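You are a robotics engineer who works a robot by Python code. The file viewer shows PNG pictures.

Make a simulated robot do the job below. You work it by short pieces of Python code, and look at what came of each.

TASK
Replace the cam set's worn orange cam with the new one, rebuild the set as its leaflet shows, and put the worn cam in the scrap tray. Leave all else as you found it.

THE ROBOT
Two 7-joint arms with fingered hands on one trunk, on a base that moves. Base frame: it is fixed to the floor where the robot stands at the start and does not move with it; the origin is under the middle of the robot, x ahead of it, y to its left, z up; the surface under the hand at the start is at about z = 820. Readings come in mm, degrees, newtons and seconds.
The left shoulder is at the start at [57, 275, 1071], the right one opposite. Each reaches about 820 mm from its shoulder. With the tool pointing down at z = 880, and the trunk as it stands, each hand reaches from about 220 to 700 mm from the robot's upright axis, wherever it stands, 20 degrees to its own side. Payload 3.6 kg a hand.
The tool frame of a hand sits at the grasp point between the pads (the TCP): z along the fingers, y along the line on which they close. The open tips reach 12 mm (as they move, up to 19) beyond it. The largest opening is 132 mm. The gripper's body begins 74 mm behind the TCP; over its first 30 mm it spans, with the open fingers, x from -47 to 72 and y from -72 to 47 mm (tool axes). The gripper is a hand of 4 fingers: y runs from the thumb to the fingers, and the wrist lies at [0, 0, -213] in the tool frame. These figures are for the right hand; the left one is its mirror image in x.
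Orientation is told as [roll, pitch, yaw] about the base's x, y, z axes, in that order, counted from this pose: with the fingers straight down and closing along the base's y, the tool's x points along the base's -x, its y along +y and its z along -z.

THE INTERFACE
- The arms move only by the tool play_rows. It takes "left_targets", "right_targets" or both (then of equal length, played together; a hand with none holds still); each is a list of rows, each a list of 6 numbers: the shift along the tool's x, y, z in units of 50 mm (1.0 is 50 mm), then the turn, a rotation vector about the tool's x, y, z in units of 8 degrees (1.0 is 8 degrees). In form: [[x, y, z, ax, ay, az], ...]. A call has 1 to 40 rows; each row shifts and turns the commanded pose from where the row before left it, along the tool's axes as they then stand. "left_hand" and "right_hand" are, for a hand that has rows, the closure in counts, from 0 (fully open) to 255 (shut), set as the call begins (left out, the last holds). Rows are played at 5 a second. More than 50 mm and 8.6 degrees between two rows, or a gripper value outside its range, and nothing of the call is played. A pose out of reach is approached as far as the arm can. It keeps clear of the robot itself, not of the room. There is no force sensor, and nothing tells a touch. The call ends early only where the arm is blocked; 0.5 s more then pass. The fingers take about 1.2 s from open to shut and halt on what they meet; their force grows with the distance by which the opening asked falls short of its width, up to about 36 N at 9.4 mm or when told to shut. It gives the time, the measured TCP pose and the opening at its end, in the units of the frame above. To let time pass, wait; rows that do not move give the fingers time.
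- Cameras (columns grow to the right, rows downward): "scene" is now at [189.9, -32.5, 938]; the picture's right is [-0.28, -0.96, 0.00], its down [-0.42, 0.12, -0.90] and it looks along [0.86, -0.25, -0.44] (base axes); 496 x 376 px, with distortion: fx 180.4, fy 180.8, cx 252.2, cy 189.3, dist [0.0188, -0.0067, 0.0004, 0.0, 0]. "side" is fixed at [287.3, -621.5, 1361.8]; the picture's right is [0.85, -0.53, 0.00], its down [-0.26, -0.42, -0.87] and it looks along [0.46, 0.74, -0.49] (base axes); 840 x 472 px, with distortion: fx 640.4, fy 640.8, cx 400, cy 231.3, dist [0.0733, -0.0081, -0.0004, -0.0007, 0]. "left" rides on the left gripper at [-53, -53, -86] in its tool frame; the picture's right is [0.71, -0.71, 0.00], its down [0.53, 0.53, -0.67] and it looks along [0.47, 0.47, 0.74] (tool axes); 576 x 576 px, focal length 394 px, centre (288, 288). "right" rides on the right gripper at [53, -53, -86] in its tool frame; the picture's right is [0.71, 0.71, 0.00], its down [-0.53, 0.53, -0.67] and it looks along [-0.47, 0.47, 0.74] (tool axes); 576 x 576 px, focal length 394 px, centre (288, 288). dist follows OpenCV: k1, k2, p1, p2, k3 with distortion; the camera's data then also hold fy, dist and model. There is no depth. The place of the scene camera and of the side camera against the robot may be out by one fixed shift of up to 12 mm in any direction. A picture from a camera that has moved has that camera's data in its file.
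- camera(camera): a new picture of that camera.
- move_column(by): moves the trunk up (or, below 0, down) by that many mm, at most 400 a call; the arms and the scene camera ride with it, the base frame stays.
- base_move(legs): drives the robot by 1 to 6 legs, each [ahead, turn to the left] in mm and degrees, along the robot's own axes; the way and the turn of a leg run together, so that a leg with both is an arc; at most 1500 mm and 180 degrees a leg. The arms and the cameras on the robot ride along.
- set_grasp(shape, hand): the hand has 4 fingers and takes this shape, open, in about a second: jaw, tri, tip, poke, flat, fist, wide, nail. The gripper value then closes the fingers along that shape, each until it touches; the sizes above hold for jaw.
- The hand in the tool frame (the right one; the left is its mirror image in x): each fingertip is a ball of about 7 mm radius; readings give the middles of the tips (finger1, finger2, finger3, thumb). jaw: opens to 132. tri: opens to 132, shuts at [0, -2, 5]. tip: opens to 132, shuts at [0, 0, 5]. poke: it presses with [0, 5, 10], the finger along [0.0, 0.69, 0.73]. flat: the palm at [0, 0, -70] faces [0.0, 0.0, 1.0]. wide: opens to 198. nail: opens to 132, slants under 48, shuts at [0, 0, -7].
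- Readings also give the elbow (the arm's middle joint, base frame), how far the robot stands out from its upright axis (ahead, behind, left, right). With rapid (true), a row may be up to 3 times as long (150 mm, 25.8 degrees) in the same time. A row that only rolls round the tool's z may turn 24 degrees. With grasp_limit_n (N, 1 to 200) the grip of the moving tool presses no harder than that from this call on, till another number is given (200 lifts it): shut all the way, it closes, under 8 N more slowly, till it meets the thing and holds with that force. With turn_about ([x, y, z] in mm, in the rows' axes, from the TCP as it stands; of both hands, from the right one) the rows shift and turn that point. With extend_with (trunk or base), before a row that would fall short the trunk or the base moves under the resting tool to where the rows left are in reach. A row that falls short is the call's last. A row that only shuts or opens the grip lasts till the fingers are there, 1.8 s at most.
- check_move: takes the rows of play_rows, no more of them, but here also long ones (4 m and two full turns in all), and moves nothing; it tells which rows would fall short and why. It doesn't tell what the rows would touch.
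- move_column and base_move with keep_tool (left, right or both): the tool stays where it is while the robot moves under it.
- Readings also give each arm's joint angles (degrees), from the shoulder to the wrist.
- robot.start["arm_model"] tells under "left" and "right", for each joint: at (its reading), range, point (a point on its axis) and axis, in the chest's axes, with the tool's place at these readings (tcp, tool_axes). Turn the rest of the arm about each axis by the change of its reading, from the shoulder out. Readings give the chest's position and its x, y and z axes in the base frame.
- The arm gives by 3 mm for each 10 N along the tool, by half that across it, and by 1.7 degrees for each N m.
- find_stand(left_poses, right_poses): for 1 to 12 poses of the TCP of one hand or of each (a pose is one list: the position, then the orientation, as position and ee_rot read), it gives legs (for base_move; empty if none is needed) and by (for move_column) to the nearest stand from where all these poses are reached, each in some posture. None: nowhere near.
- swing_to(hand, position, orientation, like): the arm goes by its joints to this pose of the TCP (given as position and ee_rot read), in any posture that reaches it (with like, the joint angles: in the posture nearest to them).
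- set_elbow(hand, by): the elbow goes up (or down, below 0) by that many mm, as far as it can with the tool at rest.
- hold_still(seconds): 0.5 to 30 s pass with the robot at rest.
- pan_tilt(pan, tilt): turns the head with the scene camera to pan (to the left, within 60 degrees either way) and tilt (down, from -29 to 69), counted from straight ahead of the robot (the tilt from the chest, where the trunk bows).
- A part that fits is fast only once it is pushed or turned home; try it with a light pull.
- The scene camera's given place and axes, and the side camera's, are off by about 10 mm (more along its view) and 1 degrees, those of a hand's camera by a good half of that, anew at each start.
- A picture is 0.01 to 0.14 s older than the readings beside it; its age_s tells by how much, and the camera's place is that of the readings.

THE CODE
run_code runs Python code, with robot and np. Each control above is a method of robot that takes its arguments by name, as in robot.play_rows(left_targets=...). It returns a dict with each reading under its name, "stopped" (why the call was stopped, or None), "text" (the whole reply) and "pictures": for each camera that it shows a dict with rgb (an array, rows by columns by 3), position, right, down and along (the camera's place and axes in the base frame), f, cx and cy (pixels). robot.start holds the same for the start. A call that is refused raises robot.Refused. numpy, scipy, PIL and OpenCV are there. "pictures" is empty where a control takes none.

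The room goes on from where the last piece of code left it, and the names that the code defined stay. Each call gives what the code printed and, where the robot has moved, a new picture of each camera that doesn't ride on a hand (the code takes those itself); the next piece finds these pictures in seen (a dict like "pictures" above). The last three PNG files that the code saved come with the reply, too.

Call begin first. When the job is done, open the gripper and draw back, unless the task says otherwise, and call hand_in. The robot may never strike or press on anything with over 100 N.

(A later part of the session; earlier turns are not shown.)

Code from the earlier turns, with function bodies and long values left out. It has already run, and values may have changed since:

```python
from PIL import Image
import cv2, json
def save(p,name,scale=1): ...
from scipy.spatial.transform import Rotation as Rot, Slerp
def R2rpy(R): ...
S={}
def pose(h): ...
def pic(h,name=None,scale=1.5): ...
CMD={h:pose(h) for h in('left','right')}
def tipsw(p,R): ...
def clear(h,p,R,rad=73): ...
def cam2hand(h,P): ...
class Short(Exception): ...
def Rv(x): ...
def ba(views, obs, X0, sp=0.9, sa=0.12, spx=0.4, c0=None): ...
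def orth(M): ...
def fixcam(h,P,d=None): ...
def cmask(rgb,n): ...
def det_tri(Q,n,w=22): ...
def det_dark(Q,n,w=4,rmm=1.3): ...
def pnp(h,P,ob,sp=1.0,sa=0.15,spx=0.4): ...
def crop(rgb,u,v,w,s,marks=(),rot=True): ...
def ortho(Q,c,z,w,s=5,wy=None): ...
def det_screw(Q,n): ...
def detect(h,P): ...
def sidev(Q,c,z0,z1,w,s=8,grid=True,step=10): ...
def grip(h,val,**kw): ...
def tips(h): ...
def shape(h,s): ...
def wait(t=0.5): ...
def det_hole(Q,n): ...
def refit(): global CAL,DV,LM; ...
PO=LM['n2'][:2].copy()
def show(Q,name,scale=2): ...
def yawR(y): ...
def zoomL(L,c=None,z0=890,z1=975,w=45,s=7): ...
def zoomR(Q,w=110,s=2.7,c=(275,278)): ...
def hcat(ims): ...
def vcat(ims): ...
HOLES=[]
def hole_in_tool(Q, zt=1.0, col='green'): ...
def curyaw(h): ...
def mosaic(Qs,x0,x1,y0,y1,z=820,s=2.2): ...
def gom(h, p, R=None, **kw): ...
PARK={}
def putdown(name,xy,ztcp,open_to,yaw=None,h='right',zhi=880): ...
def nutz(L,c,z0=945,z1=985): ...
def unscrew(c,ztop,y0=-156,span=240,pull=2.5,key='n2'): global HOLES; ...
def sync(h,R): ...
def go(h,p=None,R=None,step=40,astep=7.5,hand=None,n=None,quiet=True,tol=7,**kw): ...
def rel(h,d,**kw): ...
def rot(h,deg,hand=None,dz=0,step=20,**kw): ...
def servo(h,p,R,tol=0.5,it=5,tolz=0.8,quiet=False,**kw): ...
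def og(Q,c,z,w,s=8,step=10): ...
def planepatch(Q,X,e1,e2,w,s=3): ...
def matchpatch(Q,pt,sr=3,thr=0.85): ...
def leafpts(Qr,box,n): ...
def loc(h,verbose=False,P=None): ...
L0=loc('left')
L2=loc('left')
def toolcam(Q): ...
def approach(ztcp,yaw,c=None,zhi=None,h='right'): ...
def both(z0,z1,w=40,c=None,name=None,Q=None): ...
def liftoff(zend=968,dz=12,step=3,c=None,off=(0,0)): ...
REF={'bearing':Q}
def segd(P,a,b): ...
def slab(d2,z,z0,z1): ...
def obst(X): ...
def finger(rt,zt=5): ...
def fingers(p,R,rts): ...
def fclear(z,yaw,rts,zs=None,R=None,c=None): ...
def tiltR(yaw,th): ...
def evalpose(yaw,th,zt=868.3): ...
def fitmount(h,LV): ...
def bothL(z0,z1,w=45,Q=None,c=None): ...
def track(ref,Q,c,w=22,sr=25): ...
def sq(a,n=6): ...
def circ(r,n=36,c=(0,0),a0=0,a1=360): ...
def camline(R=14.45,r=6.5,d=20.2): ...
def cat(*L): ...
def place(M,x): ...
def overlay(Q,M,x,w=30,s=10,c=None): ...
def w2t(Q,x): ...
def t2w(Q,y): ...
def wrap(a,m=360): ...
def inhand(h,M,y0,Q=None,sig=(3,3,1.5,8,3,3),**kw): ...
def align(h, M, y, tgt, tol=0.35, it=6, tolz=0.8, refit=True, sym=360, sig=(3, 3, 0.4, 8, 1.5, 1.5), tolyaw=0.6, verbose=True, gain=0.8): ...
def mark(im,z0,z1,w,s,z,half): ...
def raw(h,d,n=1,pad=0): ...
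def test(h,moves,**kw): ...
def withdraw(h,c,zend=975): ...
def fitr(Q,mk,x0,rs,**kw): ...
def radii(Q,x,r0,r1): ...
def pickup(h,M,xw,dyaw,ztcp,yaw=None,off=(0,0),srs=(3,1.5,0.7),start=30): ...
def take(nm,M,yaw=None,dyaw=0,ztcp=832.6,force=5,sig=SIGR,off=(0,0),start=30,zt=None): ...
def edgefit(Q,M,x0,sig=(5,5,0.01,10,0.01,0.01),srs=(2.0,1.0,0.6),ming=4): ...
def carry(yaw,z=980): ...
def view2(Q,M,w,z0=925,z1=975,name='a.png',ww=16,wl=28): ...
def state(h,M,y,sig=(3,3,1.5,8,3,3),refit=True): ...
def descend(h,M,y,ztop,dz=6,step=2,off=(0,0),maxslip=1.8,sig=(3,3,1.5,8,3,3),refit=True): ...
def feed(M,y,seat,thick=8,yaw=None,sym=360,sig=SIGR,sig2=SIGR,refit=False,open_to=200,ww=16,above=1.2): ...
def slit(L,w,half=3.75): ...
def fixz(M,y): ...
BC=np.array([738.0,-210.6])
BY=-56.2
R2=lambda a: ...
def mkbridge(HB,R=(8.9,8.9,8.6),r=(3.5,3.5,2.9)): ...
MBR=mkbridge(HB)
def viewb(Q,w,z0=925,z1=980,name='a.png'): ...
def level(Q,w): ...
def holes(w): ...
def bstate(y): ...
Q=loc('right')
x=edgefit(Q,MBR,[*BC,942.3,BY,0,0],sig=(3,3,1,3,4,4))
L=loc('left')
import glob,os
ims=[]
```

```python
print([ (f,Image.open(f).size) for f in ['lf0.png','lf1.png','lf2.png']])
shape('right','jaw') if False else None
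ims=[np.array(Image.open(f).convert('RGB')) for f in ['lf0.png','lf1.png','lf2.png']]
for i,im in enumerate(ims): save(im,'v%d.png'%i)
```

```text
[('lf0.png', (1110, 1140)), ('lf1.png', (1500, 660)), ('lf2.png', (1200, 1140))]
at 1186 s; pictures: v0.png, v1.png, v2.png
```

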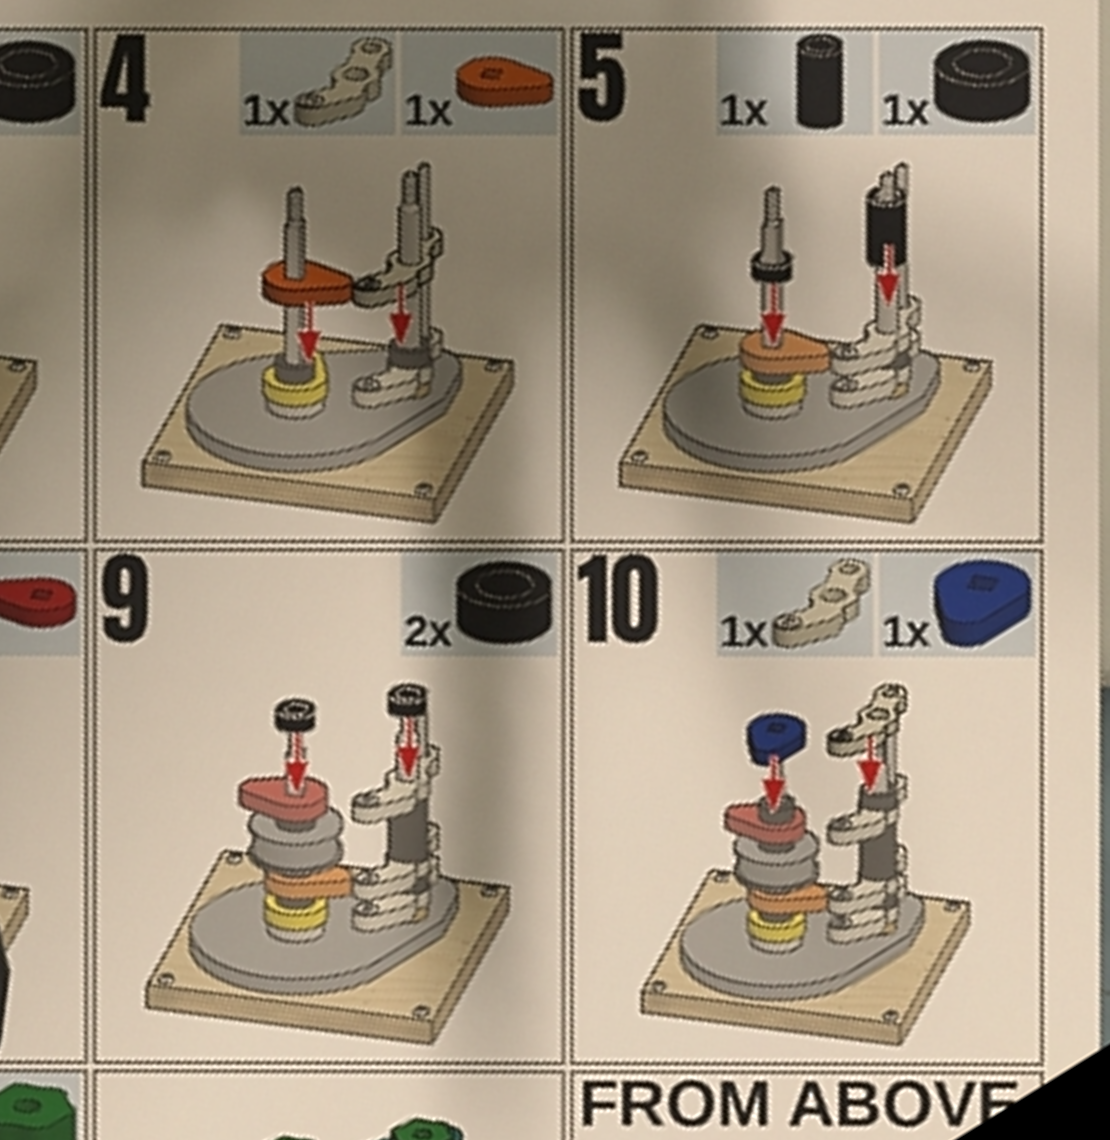

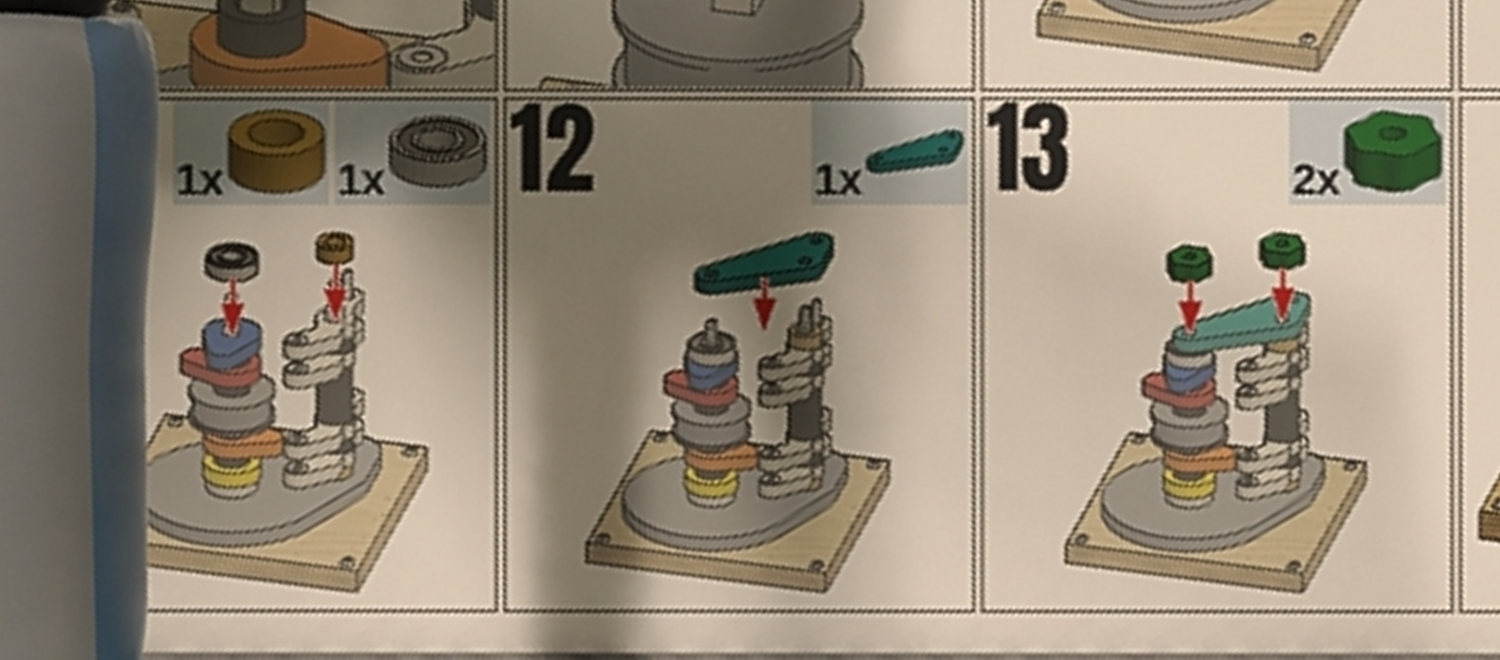

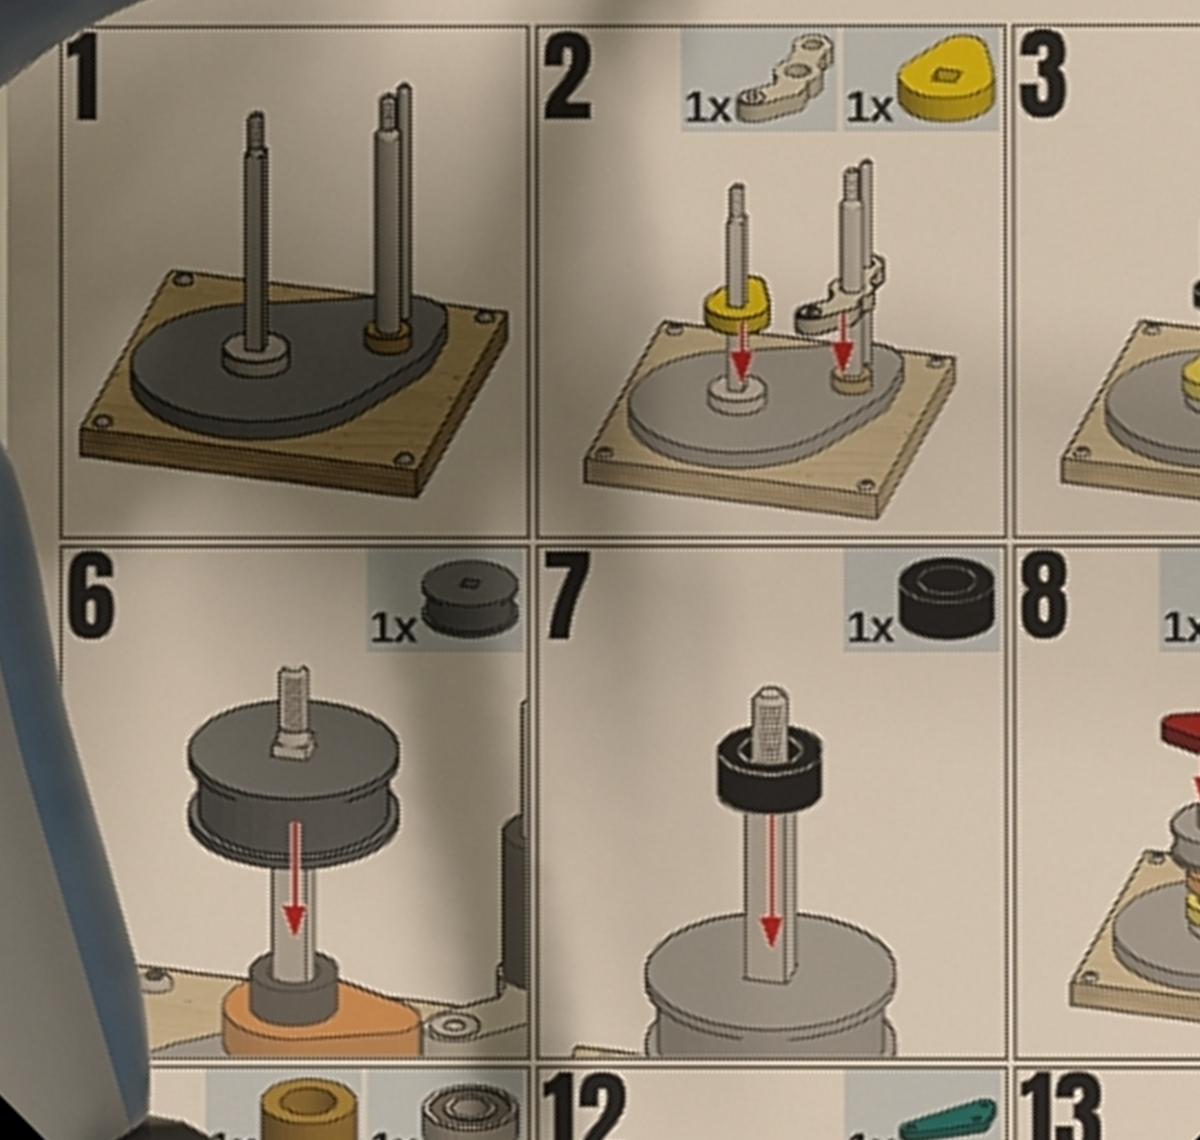

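```python
go('right',[492.4,-506.8,990],step=25)
go('right',[492.4,-506.8,910],yawR(0),step=20)
shape('right','jaw');grip('right',180)
go('right',[492.4,-506.8,868],step=15)
def mknut(a=11.55,b=0.75,r=3.3):
    t=np.radians(np.arange(0,360,7.5));f=lambda t:np.c_[np.cos(t),np.sin(t)]*(a+b*np.cos(6*t))[:,None]
    T=f(t+0.01)-f(t-0.01);T/=np.linalg.norm(T,axis=1)[:,None]
    return cat((f(t),np.c_[T[:,1],-T[:,0]]),circ(r,24))
MNU=mknut()
Q=fixcam('right',pic('right'))
def fitnut(Q,c,z,sr=(3,1.5,0.7),sig=(5,5,.01,20,.01,.01)):
    best=None
    for a in (0,20,40):
        x=edgefit(Q,MNU,[*c,z,a,0,0],sig=sig,srs=sr)
        if x is not None and (best is None or edgefit.q[0]>best[0]): best=(edgefit.q[0],x)
    return best
b=fitnut(Q,(492.4,-506.8),834.1);print(b)
save(hcat([overlay(Q,MNU,b[1],22,12),np.rot90(Q['rgb'],2).copy()]),'a.png')
```

```text
(58, array([ 491.74, -505.15,  834.1 ,   38.21,   -0.  ,    0.  ]))
at 1196 s; pictures: scene, side, a.png
```

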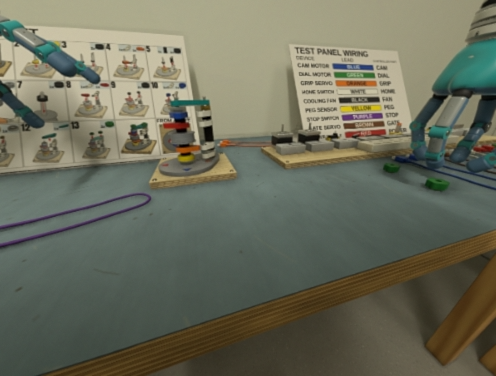

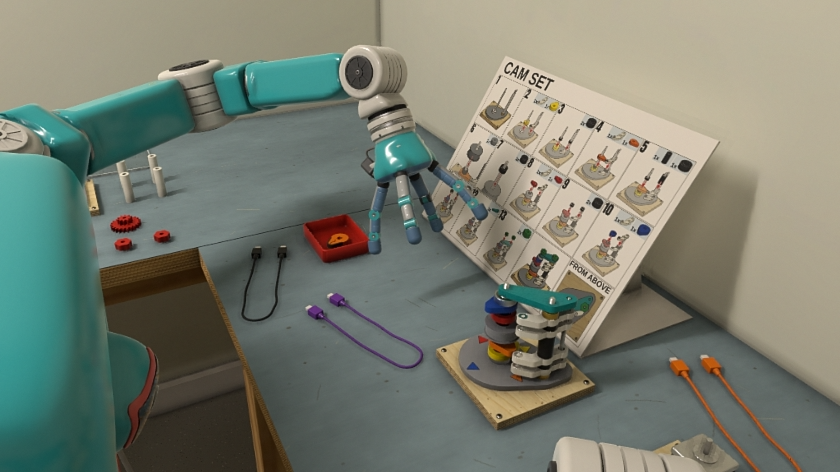

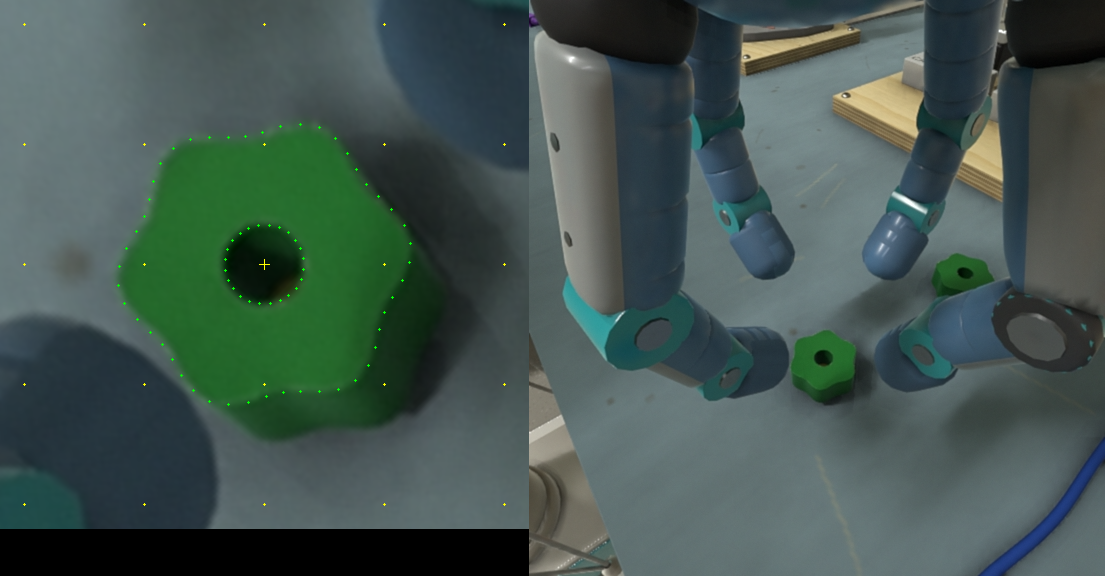

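```python
x=b[1].copy();x[3]-=60;PARK['nut2']['x']=x
grip('right',185)
SIGN=(3,3,0.02,4,0.3,0.3)
y=take('nut2',MNU,dyaw=0,ztcp=834.8,force=15,sig=SIGN)
```

```text
pick [ 491.46 -507.23  864.88] [ 490.19 -504.86  834.1   -20.67] (46, 72) in hand [ -1.98   1.66 -30.79   1.18]
  pick [ 489.7  -504.27  848.45] [ 491.58 -504.75  834.1   -22.6 ] (47, 72) in hand [  1.99   0.18 -14.34  -1.51]
  pick [ 491.2  -504.8   838.73] [ 490.12 -504.57  834.1   -21.42] (67, 72) in hand [-1.07 -0.2  -4.63  1.21]
  pick [ 489.9  -505.79  838.26] [ 491.32 -504.85  834.1   -21.84] (59, 72) in hand [ 0.98  1.4  -4.16 -0.27]
  pick [ 490.72 -504.54  838.74] [ 490.69 -504.99  834.1   -21.13] (62, 72) in hand [ 0.14 -0.43 -4.65  0.47]
  pick [ 489.45 -504.45  835.14] [ 490.45 -504.79  834.1   -21.28] (59, 72) in hand [ 1.05  0.05 -1.04  0.33]
  in hand [ 0.98  1.51 -1.04 -2.08  0.21  0.05] (58, 72) gap 16.7
  in hand [ 1.51  2.5  -1.04 -3.09 -0.06  0.29] (59, 72) gap 18.1
[[14.7, 0.4, 3.9], [0.6, 18.5, 4.5], [-16.3, 0.7, 5.4], [-0.1, -13.3, 5.2]]
at 1204 s; pictures: scene, side, t.png
```

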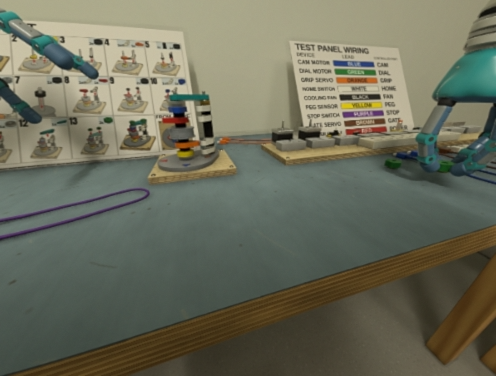

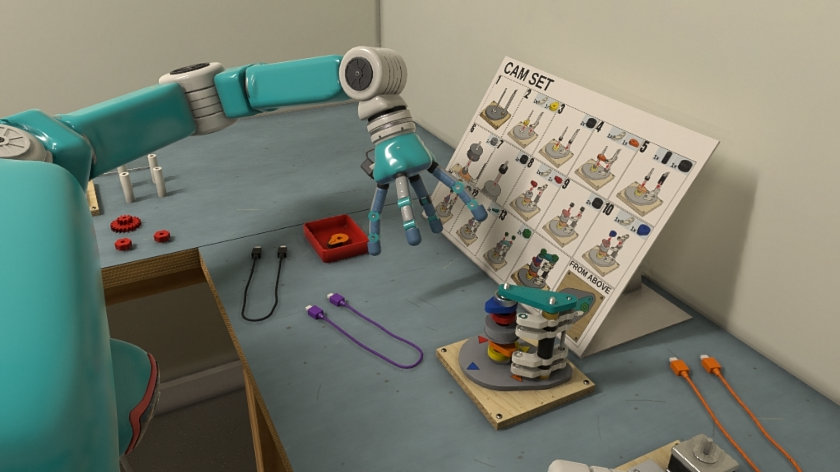

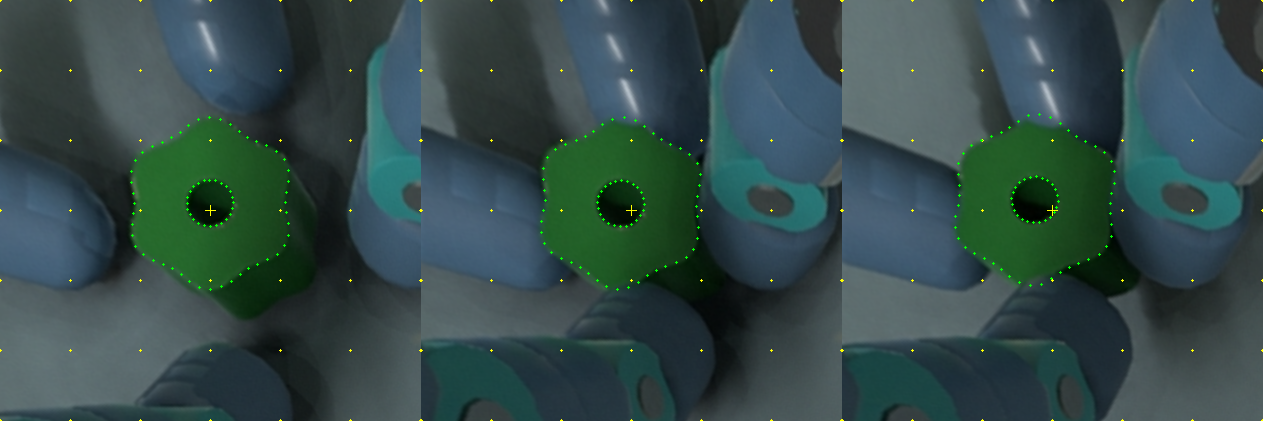

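```python
p=pose('right')[0];go('right',[p[0],p[1],990],step=20)
go('right',[*PO[:2],990],yawR(-39),step=25)
SIGN2=(3,3,1.0,4,3,3)
y,T=inhand('right',MNU,y,sig=SIGN2)
Q,y,w=align('right',MNU,y,[*PO[:2],965,None],sig=SIGN)
def viewn(Q,w,c,z0=930,z1=975,name='a.png',ww=20,wl=26):
    L=loc('left');s=480/(z1-z0);im=sidev(L,c,z0,z1,wl,s)
    if w is not None:
        d=np.r_[np.array(c[:2])-L['position'][:2],0];d/=np.linalg.norm(d);rt=np.cross(d,[0,0,1.])
        for dz in (0,-13.7):
            Rw=Rot.from_euler('zxy',w[3:6],degrees=True).as_matrix()
            for X in place(MNU,w)[0][:(72 if dz==0 else 48)]+Rw[:,2]*dz:
                v=X-L['position'];X2=L['position']+v*(np.r_[c[:2],0]-L['position'])@d/(v@d) if False else L['position']+v*(((np.r_[c[:2],0]-L['position'])@d)/(v@d))
                if dz==0 or (X-w[:3])@d<0: cv2.circle(im,(int(round(((X2-np.r_[c[:2],0])@rt+wl)*s)),int(round((z1-X2[2])*s))),1,(255,0,255),-1)
        a=overlay(Q,MNU,w,ww,240/ww,c=c)
    else: a=zoomR(Q,90,2.66)
    im=hcat([a,im])
    if name: save(im,name)
    return im
print(w);im=viewn(Q,w,PO)
```

```text
in hand [ 1.51  2.49 -1.19 -4.61 -0.88  1.46] (60, 72) gap 17.6
  align 6 e [ 0.7  -0.84 -0.32] eyaw 0.0 tilt [0.3 1.2] y [ 1.53  1.86 -1.19 -4.21] (61, 72) n 8
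[ 738.59 -226.05  965.32  -43.42    0.3     1.2 ]
at 1214 s; pictures: scene, side, a.png
```

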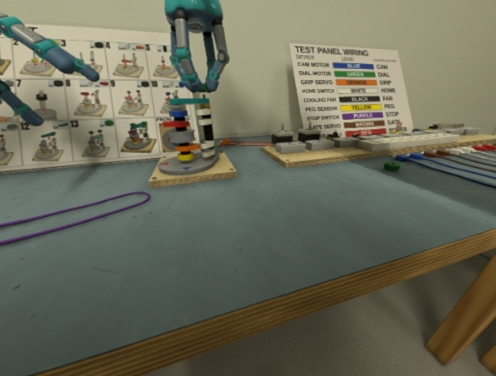

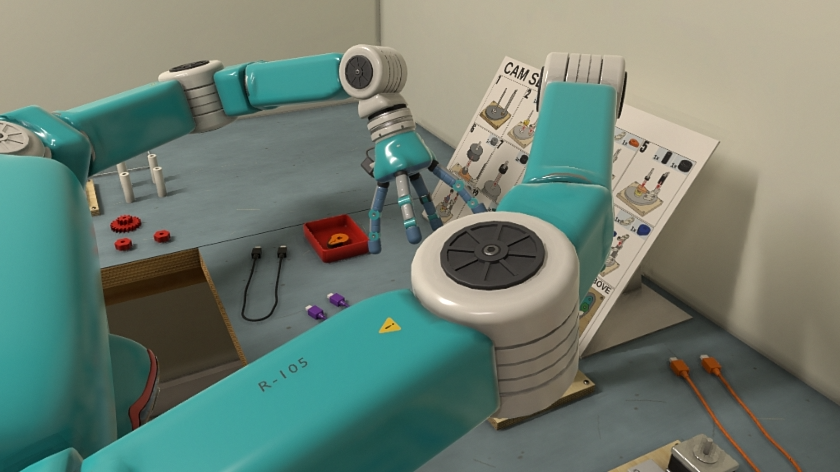

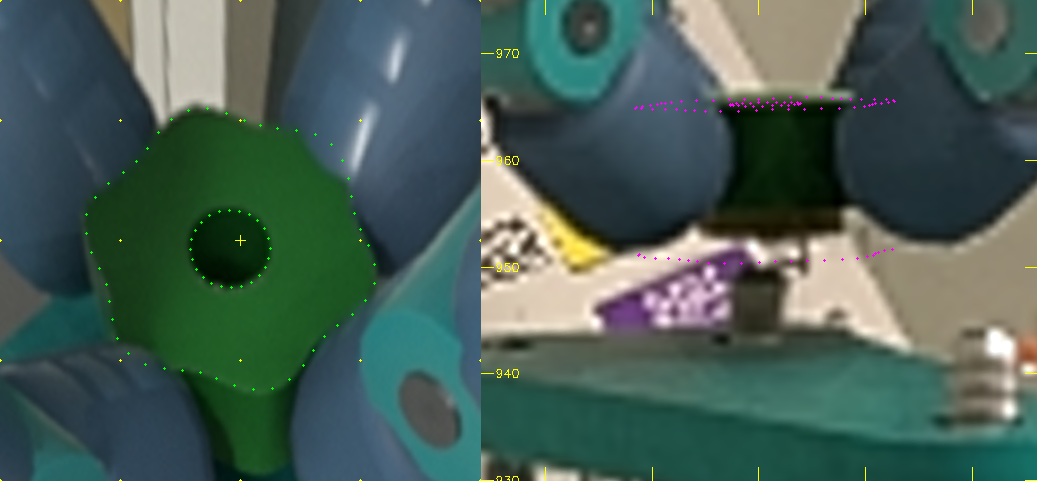

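```python
y=np.array([1.05,1.4,-0.4,-4.2,0,0])
Q,y,w=align('right',MNU,y,[*PO[:2],964,None],sig=SIGN,it=14,tol=0.35,gain=0.9)
print(w);im=viewn(Q,w,PO)
```

```text
align 6 e [-0.16 -0.23 -0.43] eyaw 0.0 tilt [0.16 1.12] y [ 0.96  1.36 -0.41 -4.1 ] (57, 72) n 7
[ 739.46 -226.65  964.43  -43.28    0.16    1.12]
at 1219 s; pictures: scene, side, a.png
```

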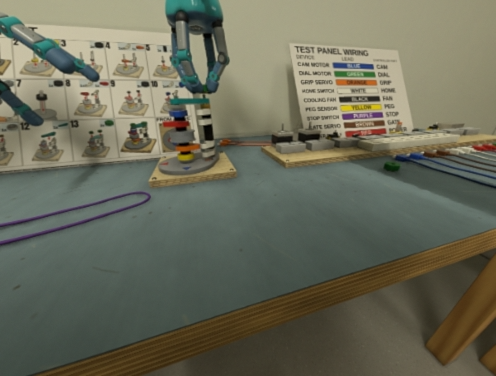

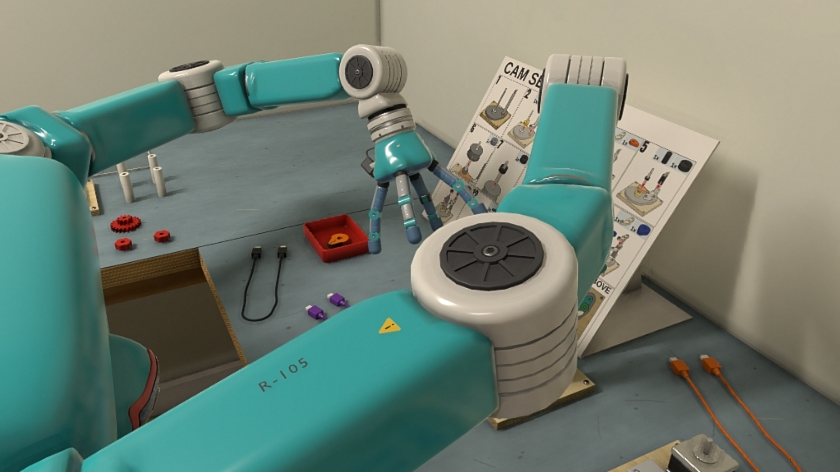

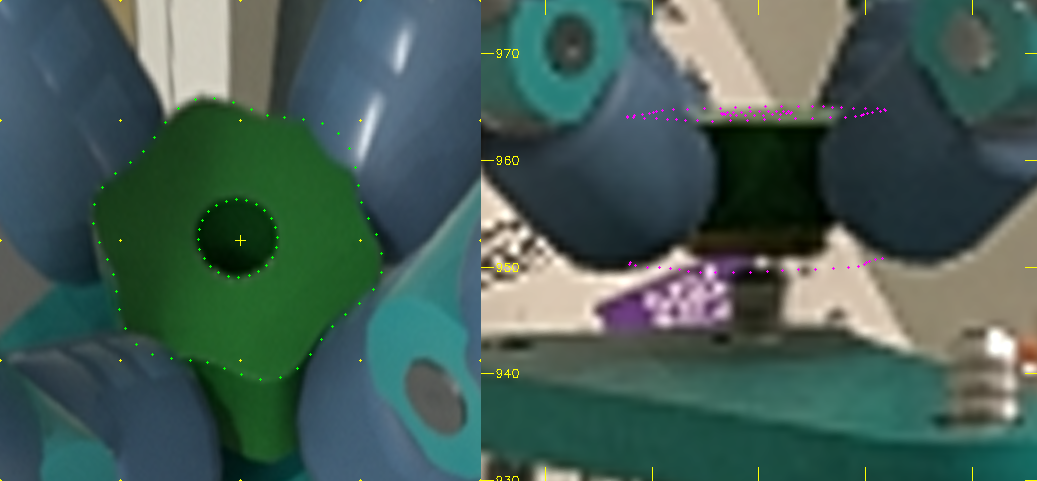

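```python
def nstate(y,c,sig=None):
    Q=loc('right');yy=edgefit(toolcam(Q),MNU,y,sig=(3,3,0.02,15,0.3,0.3) if sig is None else sig,srs=(2.0,1.0,0.6));y=y if yy is None else yy;w=t2w(Q,y)
    print(' nut',w[:2]-c[:2],'top %.1f yaw %.1f'%(w[2],w[3]),'hand z %.1f'%Q['hp'][2],'read z',pose('right')[0][2],'| y',y[:4],edgefit.q,Q['n'],S['right_finger_gap']);return Q,y,w
rel('right',[0,0,-3],step=0.8);Q,y,w=nstate(y,PO);i1=viewn(Q,w,PO,name=None)
rel('right',[*(PO[:2]-w[:2])*0.6,959.3-w[2]],step=0.8);Q,y,w=nstate(y,PO);i2=viewn(Q,w,PO,name=None)
save(vcat([i1,i2]),'a.png')
```

```text
nut [0.3 1.4] top 962.8 yaw -43.8 hand z 963.2 read z 963.2 | y [ 1.08  1.56 -0.41 -4.63] (62, 72) 9 17.8
 nut [ 0.64 -0.21] top 959.1 yaw -46.0 hand z 959.5 read z 958.8 | y [ 1.35  2.72 -0.41 -6.8 ] (56, 72) 7 17.7
at 1221 s; pictures: scene, side, a.png
```

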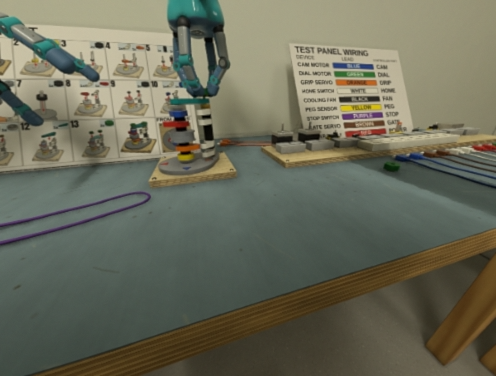

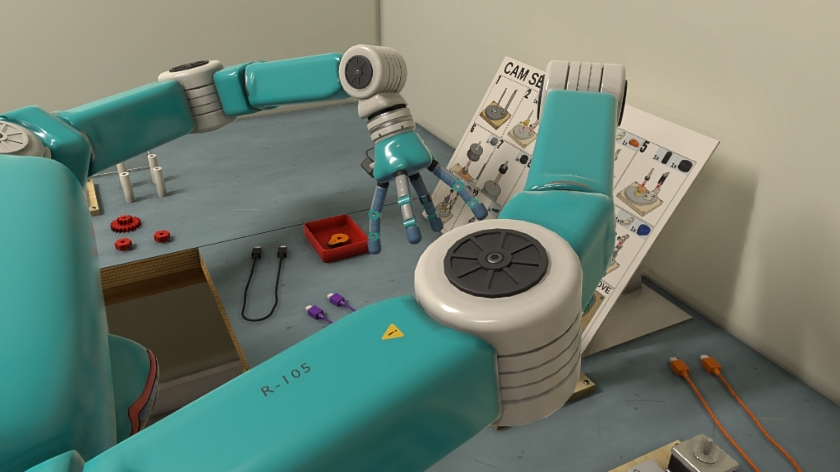

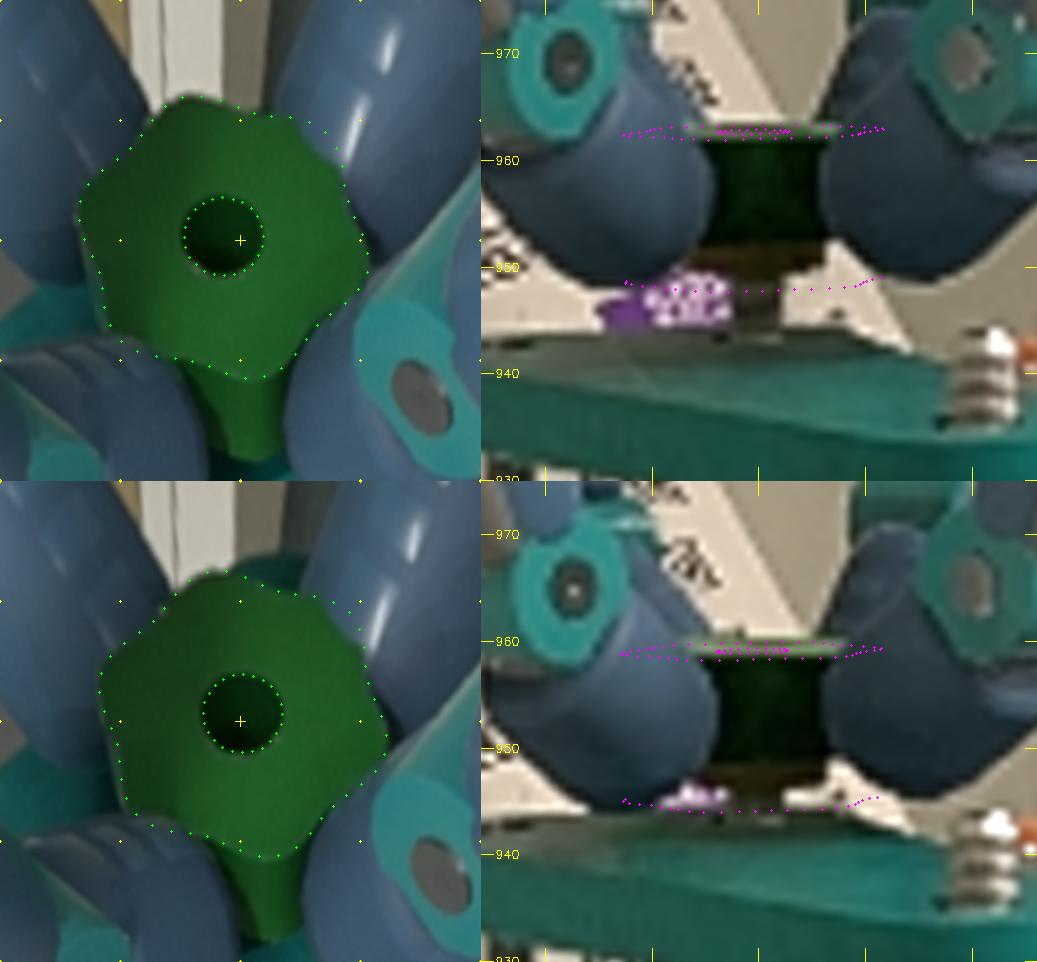

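```python
def tcen():
    t=np.array(S['right_fingertips']);return [float((t[0,0]+t[2,0])/2),float((t[1,1]+t[3,1])/2),0.0]
def hyaw(): return R2rpy(CMD['right'][1])[2]
print(tcen(),hyaw())
rot('right',84-hyaw(),step=12,turn_about=tcen());Q,y,w=nstate(y,PO);i1=viewn(Q,w,PO,name=None)
rot('right',-240,dz=-0.9,step=12,turn_about=tcen());Q,y,w=nstate(y,PO);i2=viewn(Q,w,PO,name=None)
print(hyaw(),S['right_fingertips'])
save(vcat([i1,i2]),'a.png')
```

```text
[-0.14999999999999947, 2.5999999999999996, 0.0] -39.29855495587239
 nut [-0.15  0.22] top 959.0 yaw 76.3 hand z 959.4 read z 957.6 | y [-0.34  2.42 -0.41 -7.11] (63, 72) 6 17.6
 nut [-0.15 -0.25] top 959.3 yaw -154.0 hand z 959.7 read z 958.3 | y [-0.23  2.8  -0.41  2.07] (55, 72) 1 17.0
-156.10509068267618 [[17.1, 0.1, 4.8], [-0.6, 17.7, 4.9], [-14.3, 0.6, 5.1], [0.4, -12.8, 4.6]]
at 1229 s; pictures: scene, side, a.png
```

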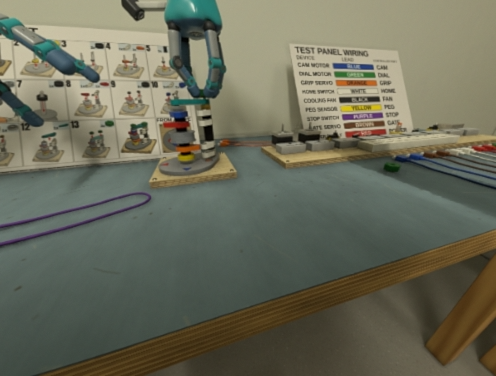

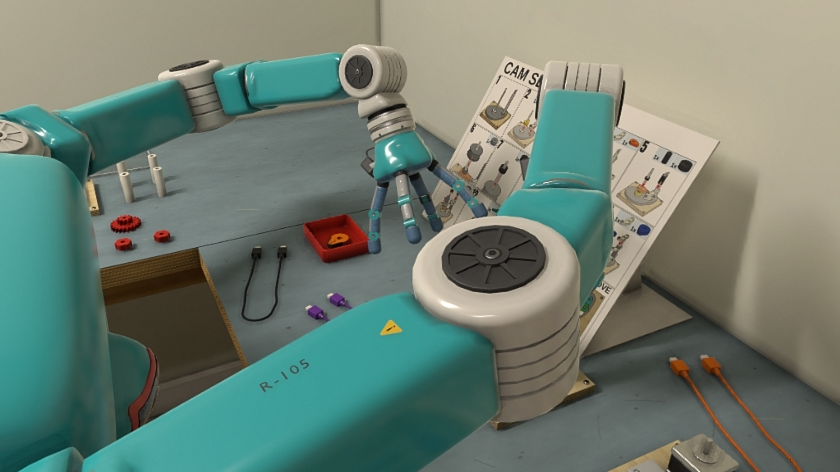

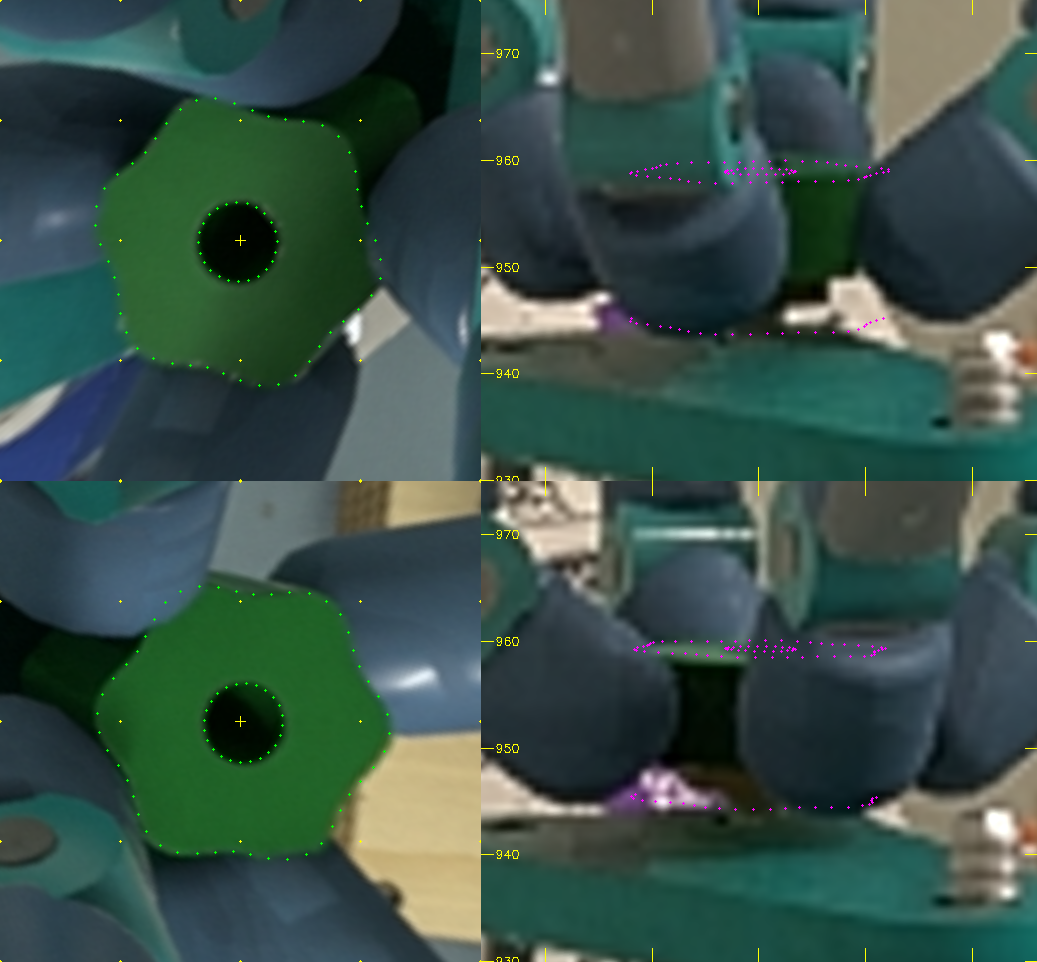

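```python
rel('right',[0,0,2.5],step=1.3);Q,y,w=nstate(y,PO,sig=(3,3,2,15,0.3,0.3));i1=viewn(Q,w,PO,name=None)
rel('right',[0,0,-2.5],step=1.3)
grip('right',183);wait(0.5)
rot('right',27,step=14)
Q=loc('right');b=fitnut(Q,PO[:2],958.9,sig=(3,3,.01,20,.01,.01));print(b,Q['hp'],Q['n'])
i2=viewn(Q,b[1],PO,name=None)
save(vcat([i1,i2]),'a.png')
```

```text
nut [0.2  0.58] top 960.2 yaw -152.4 hand z 960.1 read z 958.8 | y [-0.72  2.24  0.14  3.45] (61, 72) 1 16.9
(62, array([ 739.39, -227.06,  958.9 ,   25.43,    0.  ,   -0.  ])) [ 738.7  -225.78  958.17] 4
at 1233 s; pictures: scene, side, a.png
```

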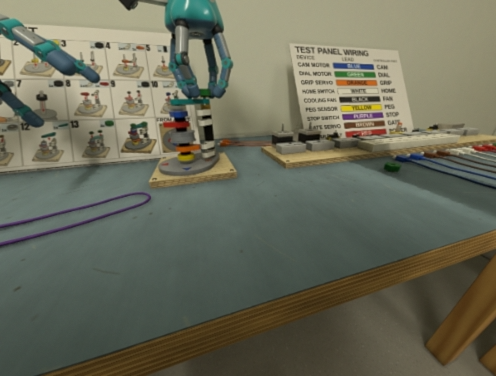

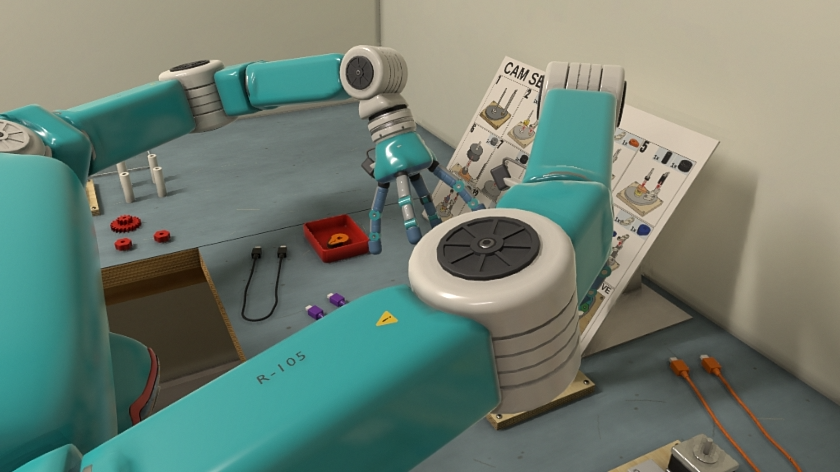

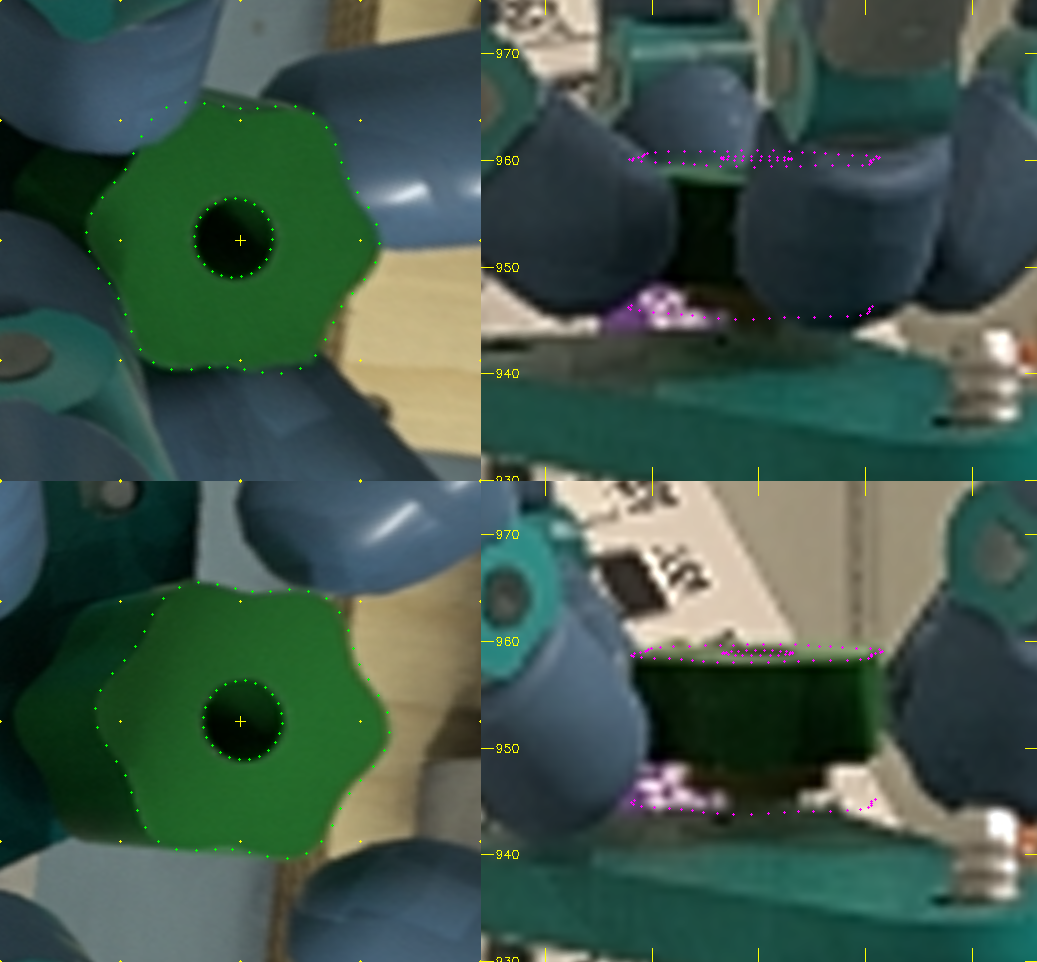

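```python
def nutpose(Q,c,z):
    b=fitnut(Q,c[:2],z,sr=(2.5,1.2,0.7),sig=(3,3,.01,20,.01,.01));return b[1],b[0]
def stroke(c,ztop,lobe,span=240,force=15,key='n2',zmin=958.0,opn=183):
    # hand open round the nut; wind back so that a finger pair meets the valleys, grip, turn clockwise, release
    global HOLES
    y0=84+wrap(lobe-84,60); y0=y0-60 if y0>100 else y0
    span=min(span,y0+160)
    rot('right',y0-hyaw(),step=20)
    zt=max(ztop+0.5,zmin)
    for i in range(5):
        Q=loc('right');x,q=nutpose(Q,c,ztop)
        v=x[:3]-Q['hp'];e=np.r_[v[:2],zt-Q['hp'][2]]
        if np.linalg.norm(e[:2])<0.8 and abs(e[2])<0.8: break
        rel('right',e*0.9)
    grip('right',255,grasp_limit_n=force);g0=S['right_finger_gap']
    Q0=loc('right');x0,q0=nutpose(Q0,c,ztop);a0=wrap(x0[3]-R2rpy(Q0['hR'])[2],60)
    rot('right',-span,dz=-span/360 if zt>zmin+0.3 else 0,step=12,turn_about=tcen())
    Q1=loc('right');x1,q1=nutpose(Q1,c,ztop-span/360);a1=wrap(x1[3]-R2rpy(Q1['hR'])[2],60);g1=S['right_finger_gap'];ye=S['right_ee_rot'][2]
    grip('right',opn);wait(0.5)
    rot('right',-129-hyaw() if hyaw()<-100 else 0.01,step=14)
    Q2=loc('right');x2,q2=nutpose(Q2,c,ztop-span/360)
    print('stroke from %.0f by %.0f (it %d e %s) gap %.1f>%.1f  nut-in-hand %.1f>%.1f  end yaw %.1f | lobes now %.1f (expected %.1f) pos'%(y0,span,i,e,g0,g1,a0,a1,ye,x2[3]%60,(x0[3]-span)%60),x2[:2]-c[:2],q0,q1,q2)
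    return x2,viewn(Q2,x2,c,name=None)
ims=[];zt=958.7;lob=25.4
for k in range(2):
    x2,im=stroke(PO,zt,lob);ims.append(im);zt=x2[2];lob=x2[3]
save(vcat(ims),'a.png');print(zt)
```

```text
stroke from 85 by 240 (it 4 e [0.29 0.07 0.3 ]) gap 18.0>17.3  nut-in-hand 0.0>0.4  end yaw -154.7 | lobes now 24.3 (expected 25.4) pos [ 0.04 -0.38] 59 60 65
stroke from 84 by 240 (it 1 e [ 0.12 -0.12 -0.52]) gap 20.3>19.2  nut-in-hand 0.8>2.1  end yaw -156.1 | lobes now 25.7 (expected 24.8) pos [ 0.41 -0.35] 63 60 65
957.3657979018492
at 1258 s; pictures: scene, side, a.png
```

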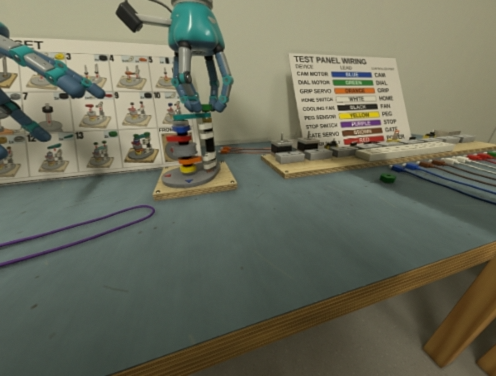

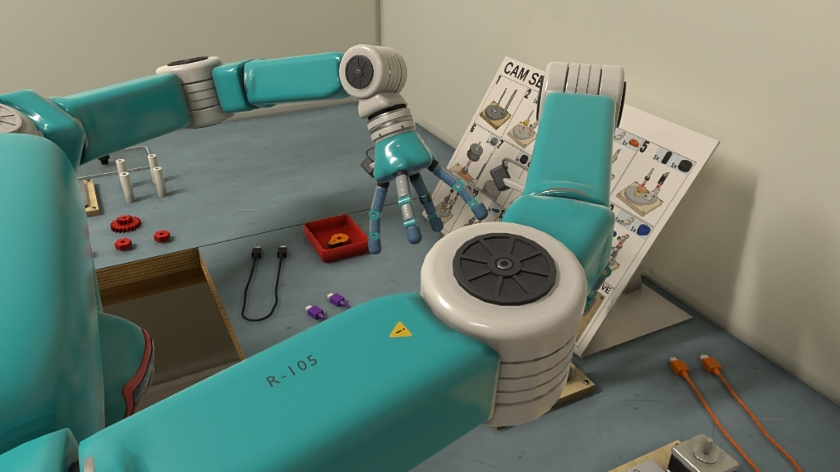

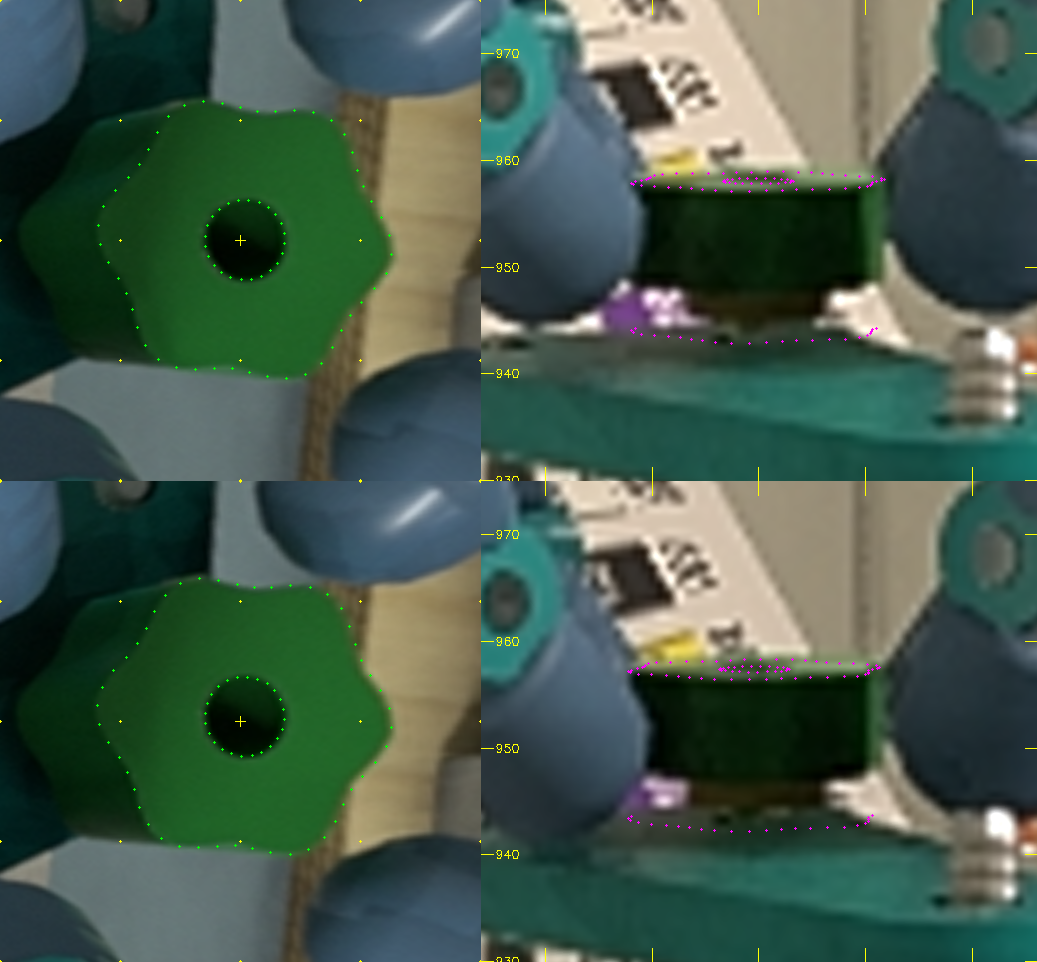

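```python
def stroke2(c,ztop,lobe,span=240,force=15,zmin=958.0,opn=183,piece=30,lagmax=14):
    y0=84+wrap(lobe-84,60); y0=y0-60 if y0>100 else y0
    span=min(span,y0+160)
    rot('right',y0-hyaw(),step=20)
    zt=max(ztop+0.5,zmin)
    for i in range(5):
        Q=loc('right');x,q=nutpose(Q,c,ztop)
        v=x[:3]-Q['hp'];e=np.r_[v[:2],zt-Q['hp'][2]]
        if np.linalg.norm(e[:2])<0.8 and abs(e[2])<0.8: break
        rel('right',e*0.9)
    grip('right',255,grasp_limit_n=force)
    T=toolcam(fixcam('right',pic('right')));yy=w2t(Q,x);yy[3]=wrap(yy[3],60);yy=edgefit(T,MNU,yy,sig=(3,3,0.5,15,.3,.3));a0=yy[3]
    done=0;lags=[];tight=False
    while done<span-1:
        d=min(piece,span-done);rot('right',-d,dz=-d/360 if zt>zmin+0.3 else 0,step=8,turn_about=tcen());done+=d
        T=toolcam(fixcam('right',pic('right')));best=None
        for a in (0,15,30):
            y1=edgefit(T,MNU,yy+[0,0,0,a,0,0],sig=(3,3,0.5,15,.3,.3))
            if y1 is not None and (best is None or edgefit.q[0]>best[0]): best=(edgefit.q[0],y1)
        yy=best[1];lags.append(round(float(wrap(yy[3]-a0-20,60)+20),1))
        if lags[-1]>lagmax: tight=True;break
    ih=zoomR(fixcam('right',pic('right')),90,2.66)
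    grip('right',opn);wait(0.5)
    yv=min((51,-39,-129),key=lambda a:abs(a-hyaw()));rot('right',yv-hyaw()+0.01,step=14)
    Q2=loc('right');turned=done-max(0,lags[-1]);x2,q2=nutpose(Q2,c,ztop-turned/360)
    print('from %.0f by %.0f lags'%(y0,done),lags,'tight',tight,'| lobes %.1f > %.1f top %.2f'%(lobe%60,x2[3]%60,x2[2]),x2[:2]-c[:2],'hand z %.1f'%Q2['hp'][2])
    return x2,hcat([viewn(Q2,x2,c,name=None),ih]),tight
ims=[]
for k in range(4):
    x2,im,tight=stroke2(PO,zt,lob,piece=60 if k==0 else 30);ims.append(im);zt=x2[2];lob=x2[3]
    if tight: break
save(vcat(ims[-2:]),'a.png');print(zt)
```

```text
from 86 by 240 lags [2.7, 3.0, 3.5, 3.8] tight False | lobes 25.7 > 29.3 top 956.71 [ 0.09 -0.54] hand z 959.2
from 89 by 240 lags [2.0, 2.2, 2.8, 2.2, 1.6, 1.6, 2.1, 2.9] tight False | lobes 29.3 > 29.9 top 956.05 [ 0.22 -0.38] hand z 957.7
from 90 by 240 lags [1.1, 1.1, 2.1, 1.4, 1.8, 5.0, 6.2, 15.7] tight True | lobes 29.9 > 45.2 top 955.43 [ 0.33 -0.31] hand z 958.3
955.4270167487261
at 1315 s; pictures: scene, side, a.png
```

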